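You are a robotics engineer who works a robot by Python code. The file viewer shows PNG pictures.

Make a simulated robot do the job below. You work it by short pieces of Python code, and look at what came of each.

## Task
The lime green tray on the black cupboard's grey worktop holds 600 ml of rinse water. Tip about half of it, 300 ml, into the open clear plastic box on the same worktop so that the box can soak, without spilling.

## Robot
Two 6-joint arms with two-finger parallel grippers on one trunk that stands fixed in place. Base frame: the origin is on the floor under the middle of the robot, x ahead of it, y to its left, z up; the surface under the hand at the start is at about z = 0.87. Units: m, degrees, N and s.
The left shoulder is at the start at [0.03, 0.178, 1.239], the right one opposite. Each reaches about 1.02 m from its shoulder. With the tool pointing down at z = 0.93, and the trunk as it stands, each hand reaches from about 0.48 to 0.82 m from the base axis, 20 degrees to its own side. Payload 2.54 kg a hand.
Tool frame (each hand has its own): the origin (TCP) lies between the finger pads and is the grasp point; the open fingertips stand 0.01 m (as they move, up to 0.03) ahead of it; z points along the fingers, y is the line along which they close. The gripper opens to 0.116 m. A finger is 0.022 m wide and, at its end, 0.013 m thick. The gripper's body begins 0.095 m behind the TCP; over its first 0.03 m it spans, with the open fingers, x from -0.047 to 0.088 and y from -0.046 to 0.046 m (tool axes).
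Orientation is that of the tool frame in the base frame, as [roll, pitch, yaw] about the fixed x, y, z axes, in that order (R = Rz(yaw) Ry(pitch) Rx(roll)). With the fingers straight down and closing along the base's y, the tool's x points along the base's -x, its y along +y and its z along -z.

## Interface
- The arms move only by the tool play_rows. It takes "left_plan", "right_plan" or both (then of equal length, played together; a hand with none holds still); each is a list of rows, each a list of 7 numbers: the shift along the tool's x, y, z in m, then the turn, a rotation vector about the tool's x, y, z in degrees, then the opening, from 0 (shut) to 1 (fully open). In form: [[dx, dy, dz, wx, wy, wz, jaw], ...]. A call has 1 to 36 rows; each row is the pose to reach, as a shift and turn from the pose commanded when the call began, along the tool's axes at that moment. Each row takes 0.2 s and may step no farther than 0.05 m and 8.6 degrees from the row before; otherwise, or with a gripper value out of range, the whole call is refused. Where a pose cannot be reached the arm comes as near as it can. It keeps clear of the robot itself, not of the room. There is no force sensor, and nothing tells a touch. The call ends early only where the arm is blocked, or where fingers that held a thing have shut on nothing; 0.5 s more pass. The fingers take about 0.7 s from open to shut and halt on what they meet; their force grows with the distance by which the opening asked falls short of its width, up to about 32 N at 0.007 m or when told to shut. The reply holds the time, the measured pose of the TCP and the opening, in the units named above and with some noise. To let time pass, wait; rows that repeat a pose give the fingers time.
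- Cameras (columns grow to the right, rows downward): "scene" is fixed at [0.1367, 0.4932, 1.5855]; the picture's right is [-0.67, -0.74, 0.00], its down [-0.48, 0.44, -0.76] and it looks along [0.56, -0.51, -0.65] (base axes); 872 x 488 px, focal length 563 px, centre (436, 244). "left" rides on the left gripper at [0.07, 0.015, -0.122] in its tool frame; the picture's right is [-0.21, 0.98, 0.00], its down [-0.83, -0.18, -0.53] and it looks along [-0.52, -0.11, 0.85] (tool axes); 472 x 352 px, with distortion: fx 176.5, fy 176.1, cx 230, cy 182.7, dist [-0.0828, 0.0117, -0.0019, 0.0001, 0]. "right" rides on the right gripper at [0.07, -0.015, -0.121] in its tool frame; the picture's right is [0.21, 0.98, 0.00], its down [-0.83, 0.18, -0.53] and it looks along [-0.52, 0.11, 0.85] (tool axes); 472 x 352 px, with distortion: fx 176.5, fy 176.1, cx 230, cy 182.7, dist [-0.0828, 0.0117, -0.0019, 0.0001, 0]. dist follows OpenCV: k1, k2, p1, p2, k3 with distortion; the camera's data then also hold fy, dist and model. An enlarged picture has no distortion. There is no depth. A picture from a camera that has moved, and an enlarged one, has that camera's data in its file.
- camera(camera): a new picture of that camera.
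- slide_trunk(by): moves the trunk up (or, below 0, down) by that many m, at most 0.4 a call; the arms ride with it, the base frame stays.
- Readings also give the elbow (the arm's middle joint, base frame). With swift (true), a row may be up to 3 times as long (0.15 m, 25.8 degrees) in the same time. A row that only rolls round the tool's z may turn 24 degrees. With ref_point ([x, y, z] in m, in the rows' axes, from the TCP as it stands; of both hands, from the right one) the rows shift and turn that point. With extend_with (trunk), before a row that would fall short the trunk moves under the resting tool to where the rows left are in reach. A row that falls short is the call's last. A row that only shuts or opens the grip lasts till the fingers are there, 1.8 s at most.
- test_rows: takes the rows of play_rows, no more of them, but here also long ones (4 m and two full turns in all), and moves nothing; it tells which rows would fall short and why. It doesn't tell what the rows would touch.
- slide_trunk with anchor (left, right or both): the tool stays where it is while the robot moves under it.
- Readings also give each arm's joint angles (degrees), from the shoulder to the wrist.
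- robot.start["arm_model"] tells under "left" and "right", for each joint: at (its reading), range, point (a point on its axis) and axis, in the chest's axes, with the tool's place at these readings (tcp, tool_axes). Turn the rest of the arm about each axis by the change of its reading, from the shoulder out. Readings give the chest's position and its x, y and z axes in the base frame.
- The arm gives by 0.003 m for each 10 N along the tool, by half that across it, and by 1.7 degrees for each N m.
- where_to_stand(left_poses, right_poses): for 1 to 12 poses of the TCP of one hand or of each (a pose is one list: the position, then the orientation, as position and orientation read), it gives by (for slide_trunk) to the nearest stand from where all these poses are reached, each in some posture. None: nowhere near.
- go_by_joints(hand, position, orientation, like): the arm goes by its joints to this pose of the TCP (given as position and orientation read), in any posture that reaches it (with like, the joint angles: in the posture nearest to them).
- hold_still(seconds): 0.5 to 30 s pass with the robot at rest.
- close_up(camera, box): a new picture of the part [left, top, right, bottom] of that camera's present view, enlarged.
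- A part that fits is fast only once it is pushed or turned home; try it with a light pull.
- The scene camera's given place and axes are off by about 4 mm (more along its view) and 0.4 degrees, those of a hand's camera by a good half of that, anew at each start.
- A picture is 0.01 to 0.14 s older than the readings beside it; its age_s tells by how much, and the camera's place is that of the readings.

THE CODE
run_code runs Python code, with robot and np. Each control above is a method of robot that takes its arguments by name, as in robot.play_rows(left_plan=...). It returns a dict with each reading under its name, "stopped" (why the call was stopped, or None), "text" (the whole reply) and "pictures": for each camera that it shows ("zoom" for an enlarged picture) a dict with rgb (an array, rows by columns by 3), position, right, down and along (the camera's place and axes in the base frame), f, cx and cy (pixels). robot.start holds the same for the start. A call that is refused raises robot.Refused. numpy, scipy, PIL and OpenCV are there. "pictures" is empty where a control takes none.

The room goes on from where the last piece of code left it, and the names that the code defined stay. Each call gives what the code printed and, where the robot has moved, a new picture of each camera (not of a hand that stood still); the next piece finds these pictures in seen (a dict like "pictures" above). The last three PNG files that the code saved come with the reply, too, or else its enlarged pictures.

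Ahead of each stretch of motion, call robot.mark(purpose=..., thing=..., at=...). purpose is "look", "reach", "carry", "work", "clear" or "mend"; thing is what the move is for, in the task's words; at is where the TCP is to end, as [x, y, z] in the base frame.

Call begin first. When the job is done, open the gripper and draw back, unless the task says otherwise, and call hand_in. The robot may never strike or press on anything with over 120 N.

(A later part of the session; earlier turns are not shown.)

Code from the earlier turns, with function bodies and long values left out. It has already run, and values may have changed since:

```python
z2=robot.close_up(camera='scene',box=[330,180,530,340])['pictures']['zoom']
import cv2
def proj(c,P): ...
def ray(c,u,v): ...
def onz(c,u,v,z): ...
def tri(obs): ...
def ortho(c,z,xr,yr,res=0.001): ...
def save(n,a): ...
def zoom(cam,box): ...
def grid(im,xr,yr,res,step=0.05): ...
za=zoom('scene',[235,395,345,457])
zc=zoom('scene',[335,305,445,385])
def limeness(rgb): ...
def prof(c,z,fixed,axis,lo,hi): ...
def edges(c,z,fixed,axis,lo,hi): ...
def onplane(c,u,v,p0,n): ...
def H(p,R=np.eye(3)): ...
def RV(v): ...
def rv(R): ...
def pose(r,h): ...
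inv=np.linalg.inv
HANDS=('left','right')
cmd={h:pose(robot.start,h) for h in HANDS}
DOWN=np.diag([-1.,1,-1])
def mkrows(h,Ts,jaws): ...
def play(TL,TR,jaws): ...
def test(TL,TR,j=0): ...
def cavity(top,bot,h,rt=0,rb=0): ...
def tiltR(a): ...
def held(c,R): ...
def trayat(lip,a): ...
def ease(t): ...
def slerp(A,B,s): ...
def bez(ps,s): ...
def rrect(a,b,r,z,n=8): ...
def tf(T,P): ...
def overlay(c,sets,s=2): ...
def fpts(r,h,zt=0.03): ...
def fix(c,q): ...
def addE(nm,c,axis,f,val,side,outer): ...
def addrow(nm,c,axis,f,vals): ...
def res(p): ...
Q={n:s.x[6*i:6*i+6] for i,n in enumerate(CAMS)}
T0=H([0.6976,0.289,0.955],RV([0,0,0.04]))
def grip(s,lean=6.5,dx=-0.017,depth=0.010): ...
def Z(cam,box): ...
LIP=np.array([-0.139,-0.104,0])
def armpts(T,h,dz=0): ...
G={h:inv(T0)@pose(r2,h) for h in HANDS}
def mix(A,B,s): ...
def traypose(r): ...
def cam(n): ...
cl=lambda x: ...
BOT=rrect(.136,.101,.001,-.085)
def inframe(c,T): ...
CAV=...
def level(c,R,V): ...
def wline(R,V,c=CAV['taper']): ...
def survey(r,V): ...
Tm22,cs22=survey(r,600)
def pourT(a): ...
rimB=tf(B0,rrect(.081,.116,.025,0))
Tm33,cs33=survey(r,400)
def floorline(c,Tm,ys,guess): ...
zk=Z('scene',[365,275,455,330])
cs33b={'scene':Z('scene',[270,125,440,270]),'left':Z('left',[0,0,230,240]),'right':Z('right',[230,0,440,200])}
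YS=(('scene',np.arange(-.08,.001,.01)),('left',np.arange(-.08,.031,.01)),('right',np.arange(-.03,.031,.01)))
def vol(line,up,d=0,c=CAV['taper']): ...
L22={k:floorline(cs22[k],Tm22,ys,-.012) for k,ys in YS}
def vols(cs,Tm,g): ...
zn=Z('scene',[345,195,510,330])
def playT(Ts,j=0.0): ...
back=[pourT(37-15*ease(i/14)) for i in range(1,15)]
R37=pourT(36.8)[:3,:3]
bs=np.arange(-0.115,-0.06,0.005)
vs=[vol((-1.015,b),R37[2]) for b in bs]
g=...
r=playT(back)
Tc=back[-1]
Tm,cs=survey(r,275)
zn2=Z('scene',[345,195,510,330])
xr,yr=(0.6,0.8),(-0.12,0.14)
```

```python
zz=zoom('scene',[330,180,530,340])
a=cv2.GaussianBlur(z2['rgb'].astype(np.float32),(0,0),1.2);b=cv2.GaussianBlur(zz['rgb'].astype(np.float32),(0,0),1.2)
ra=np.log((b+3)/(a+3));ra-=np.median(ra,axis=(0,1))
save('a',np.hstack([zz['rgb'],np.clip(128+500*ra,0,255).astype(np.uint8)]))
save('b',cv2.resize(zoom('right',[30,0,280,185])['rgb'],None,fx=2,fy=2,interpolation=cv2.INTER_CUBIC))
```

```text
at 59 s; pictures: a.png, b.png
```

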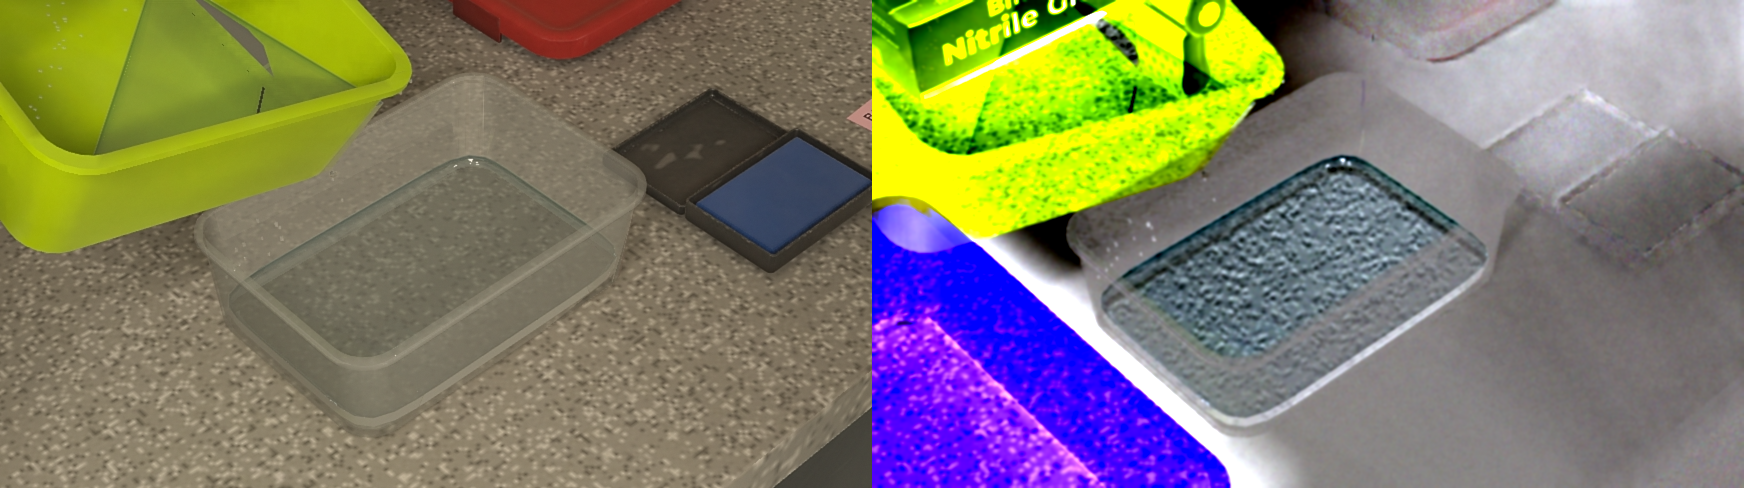

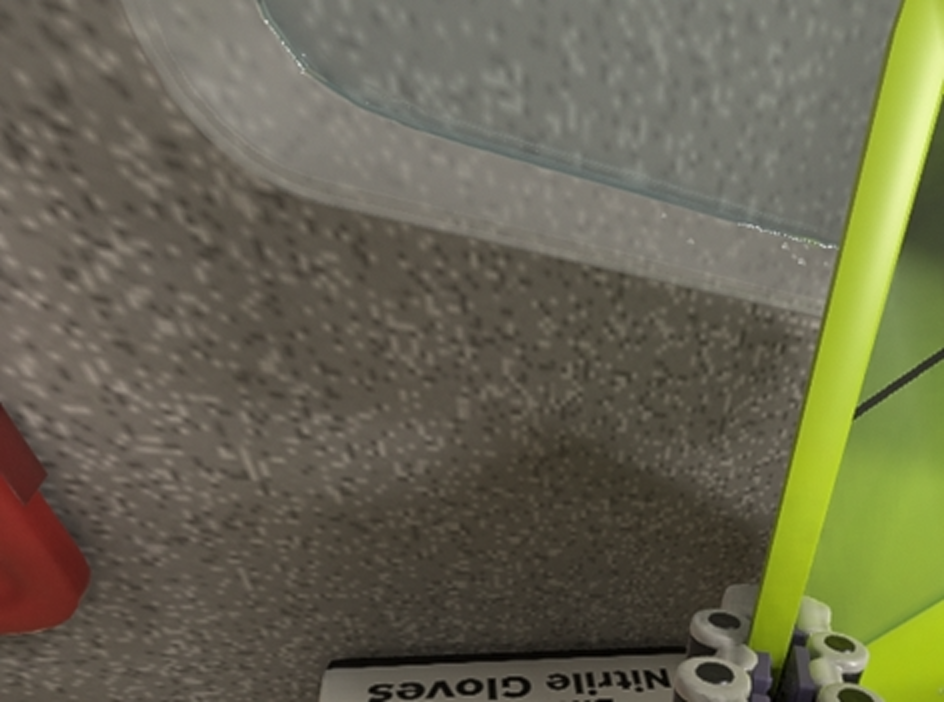

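```python
N=36; l0=tf(Tc,LIP); l1=tf(T0,LIP)+[0.001,0,0.10]
Ts=[]
for i in range(1,N+1):
    u=ease(cl(i/21)); s=ease(cl((i-2)/23)); d=ease(cl((i-19)/17))
    p=l0+(l1-l0)*np.array([s,s,1-(1-u)**2])-[0,0,0.103*d]; Ts.append(trayat(p,22*(1-u)))
print('clear',min(np.linalg.norm(tf(T,BOT)[:,None]-rimB[None],axis=2).min() for T in Ts), Ts[-1][:3,3])
t=test([T@G['left'] for T in Ts],[T@G['right'] for T in Ts])['text'];print(t)
if 'every row' in t:
    robot.mark(purpose='carry',thing='lime green tray',at=[float(x) for x in (T0@G['left'])[:3,3]])
    r=playT(Ts);Tc=Ts[-1];Tm=traypose(r);print(Tm[:3,3],rv(Tm[:3,:3]))
    save('a',np.hstack([za['rgb'],zoom('scene',[235,395,345,457])['rgb']]))
    save('b',np.hstack([zc['rgb'],zoom('scene',[335,305,445,385])['rgb']]))
```

```text
clear 0.029231689170785488 [0.6986 0.289  0.952 ]
every row is in reach
t 66.3 stopped None
  left [0.6793, 0.3981, 0.945] w 0.0028 err [-0.0022 -0.0014  0.0018] [-0.2  0.2 -0.1]
  right [0.6775, 0.1803, 0.9466] w 0.0028 err [-0.0011  0.0007  0.0035] [ 0.1  0.4 -0.1]
[0.697  0.2886 0.9548] [-0.0495  0.3002 -0.0603]
at 66 s; pictures: scene, right, left, a.png, b.png
```

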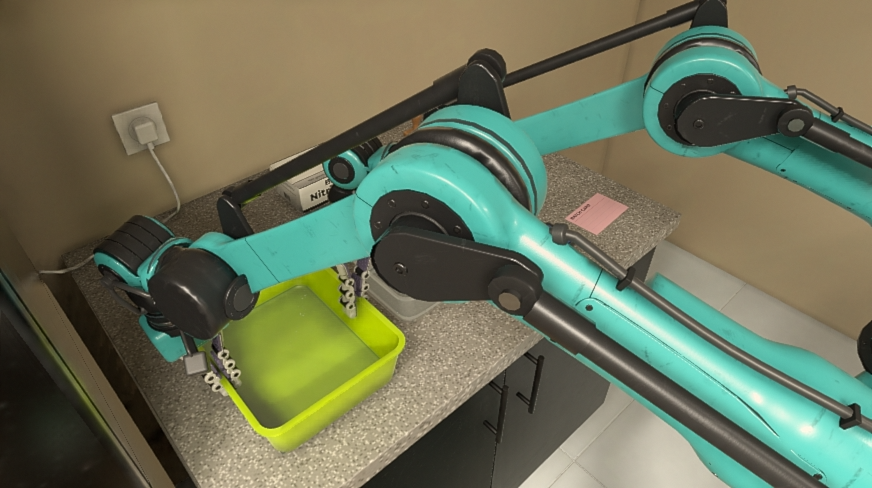

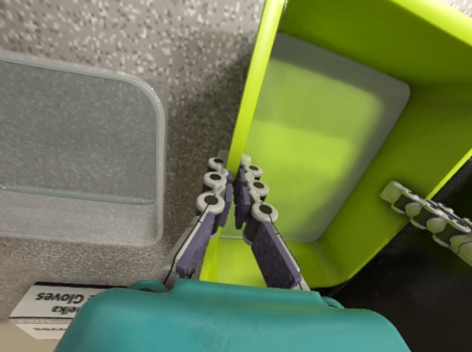

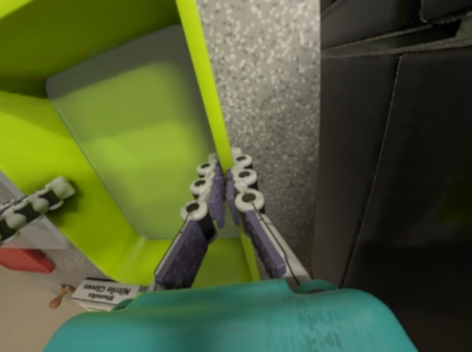

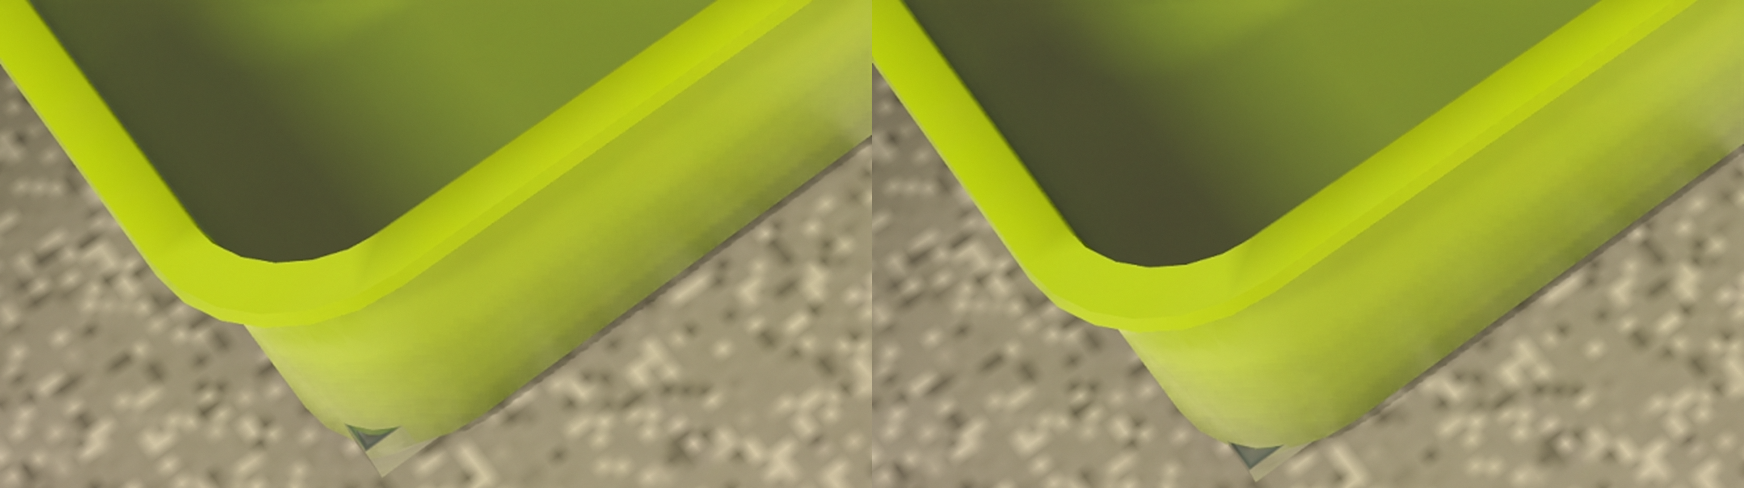

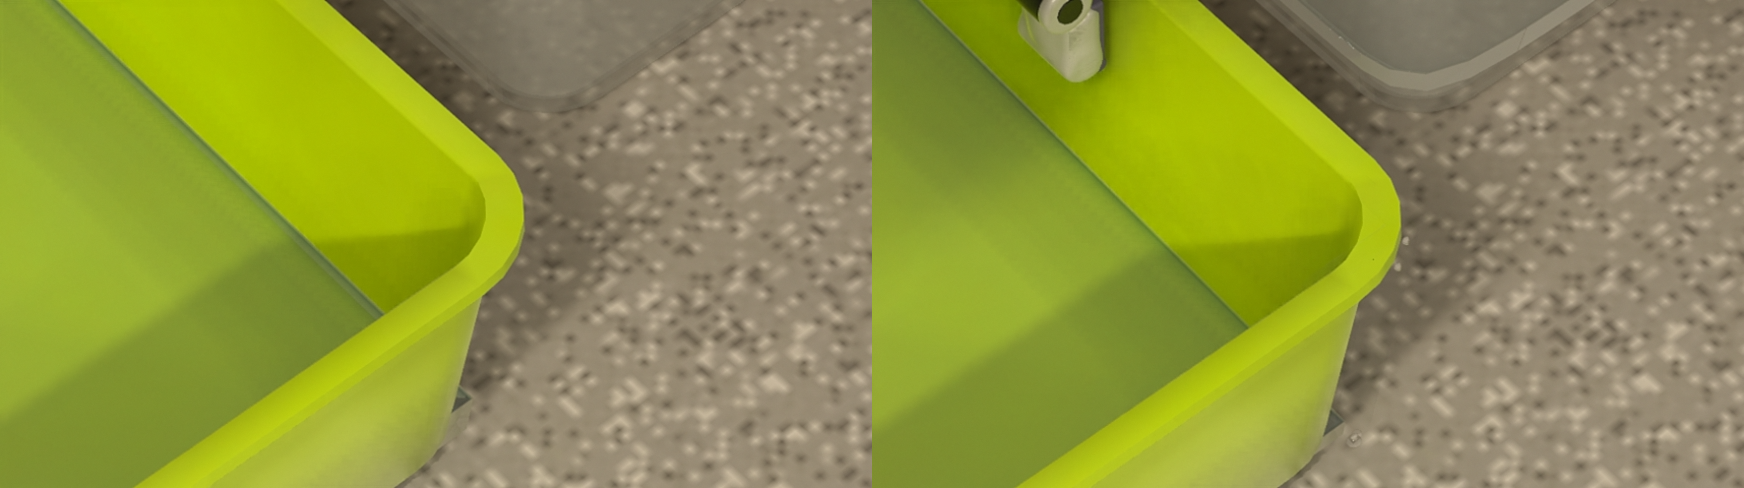

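```python
END={'left':H([0.55,0.31,1.25],DOWN),'right':H([0.55,-0.06,1.22],DOWN)}
robot.mark(purpose='clear',thing='lime green tray',at=[0.55,0.31,1.25])
r=play([cmd['left']],[cmd['right']],0.33)
N=20;path={}
for h in HANDS:
    A=cmd[h];B=END[h];p=A[:3,3];z=A[:3,2]
    path[h]=[H(bez([p,p-0.12*z,p-0.20*z,p-0.26*z,B[:3,3]],ease(i/N)),slerp(A[:3,:3],B[:3,:3],ease(cl((i-5)/(N-5))))) for i in range(1,N+1)]
    print(max(np.linalg.norm(a[:3,3]-b[:3,3]) for a,b in zip(path[h],path[h][1:])),[ (inv(A)@T)[:3,3] for T in path[h][3:7]])
jaws=[0.33+0.67*ease(cl((i-6)/10)) for i in range(1,N+1)]
t=test(path['left'],path['right'],0.33)['text'];print(t)
if 'every row' in t and min(r['left_width'],r['right_width'])>0.03:
    r=play(path['left'],path['right'],jaws)
    save('a',zoom('scene',[150,180,600,470])['rgb'])
```

```text
t 67.5 stopped None
  left [0.6801, 0.3999, 0.9463] w 0.0377 err [-0.0014  0.0004  0.0031] [ 0.3 -0.  -0.1]
  right [0.6769, 0.1799, 0.9443] w 0.0378 err [-0.0017  0.0003  0.0012] [ 0.1 -0.3 -0.2]
0.026706738337152702 [array([ 0.    , -0.    , -0.0474]), array([ 0.0001, -0.0001, -0.0694]), array([ 0.0003, -0.0003, -0.0932]), array([ 0.0008, -0.0008, -0.1178])]
0.034778473197530274 [array([ 0.    , -0.    , -0.0474]), array([ 0.0001, -0.0001, -0.0694]), array([ 0.0003, -0.0004, -0.0933]), array([ 0.0008, -0.0013, -0.1179])]
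every row is in reach
t 72.1 stopped None
  left [0.549, 0.31, 1.2513] w 0.1134 err [-0.001   0.      0.0013] [-0.2 -0.   0. ]
  right [0.5473, -0.0591, 1.221] w 0.1134 err [-0.0027  0.0009  0.001 ] [0.  0.  0.1]
at 72 s; pictures: scene, right, left, a.png
```

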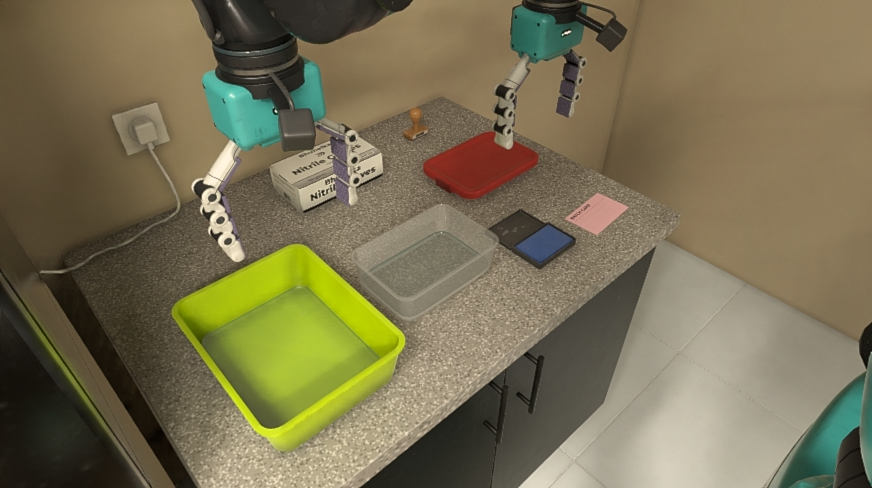

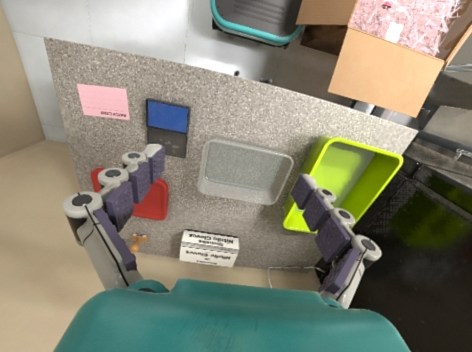

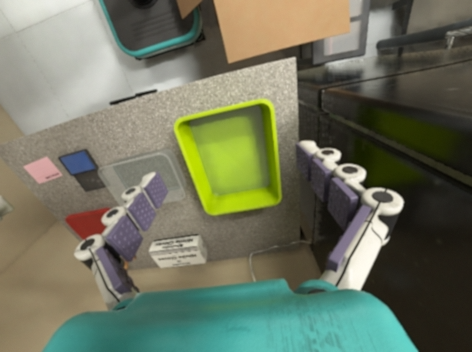

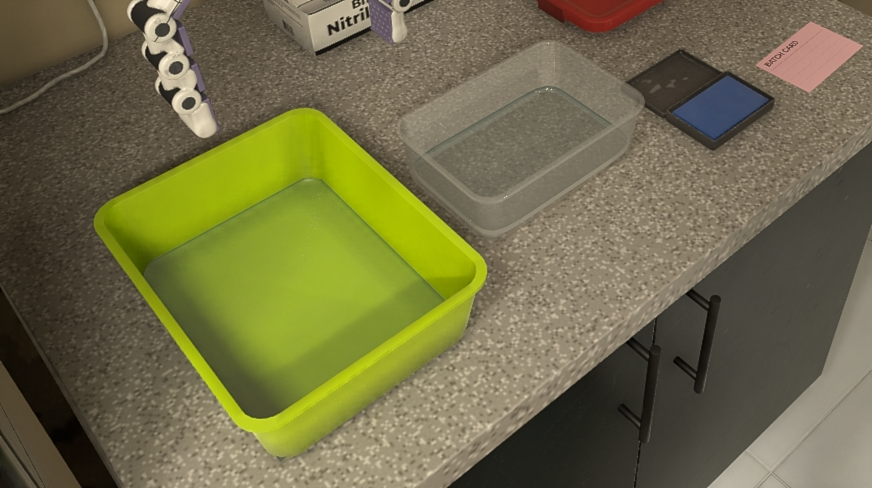

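Request:
hand_in()

```text
Handed in.
```

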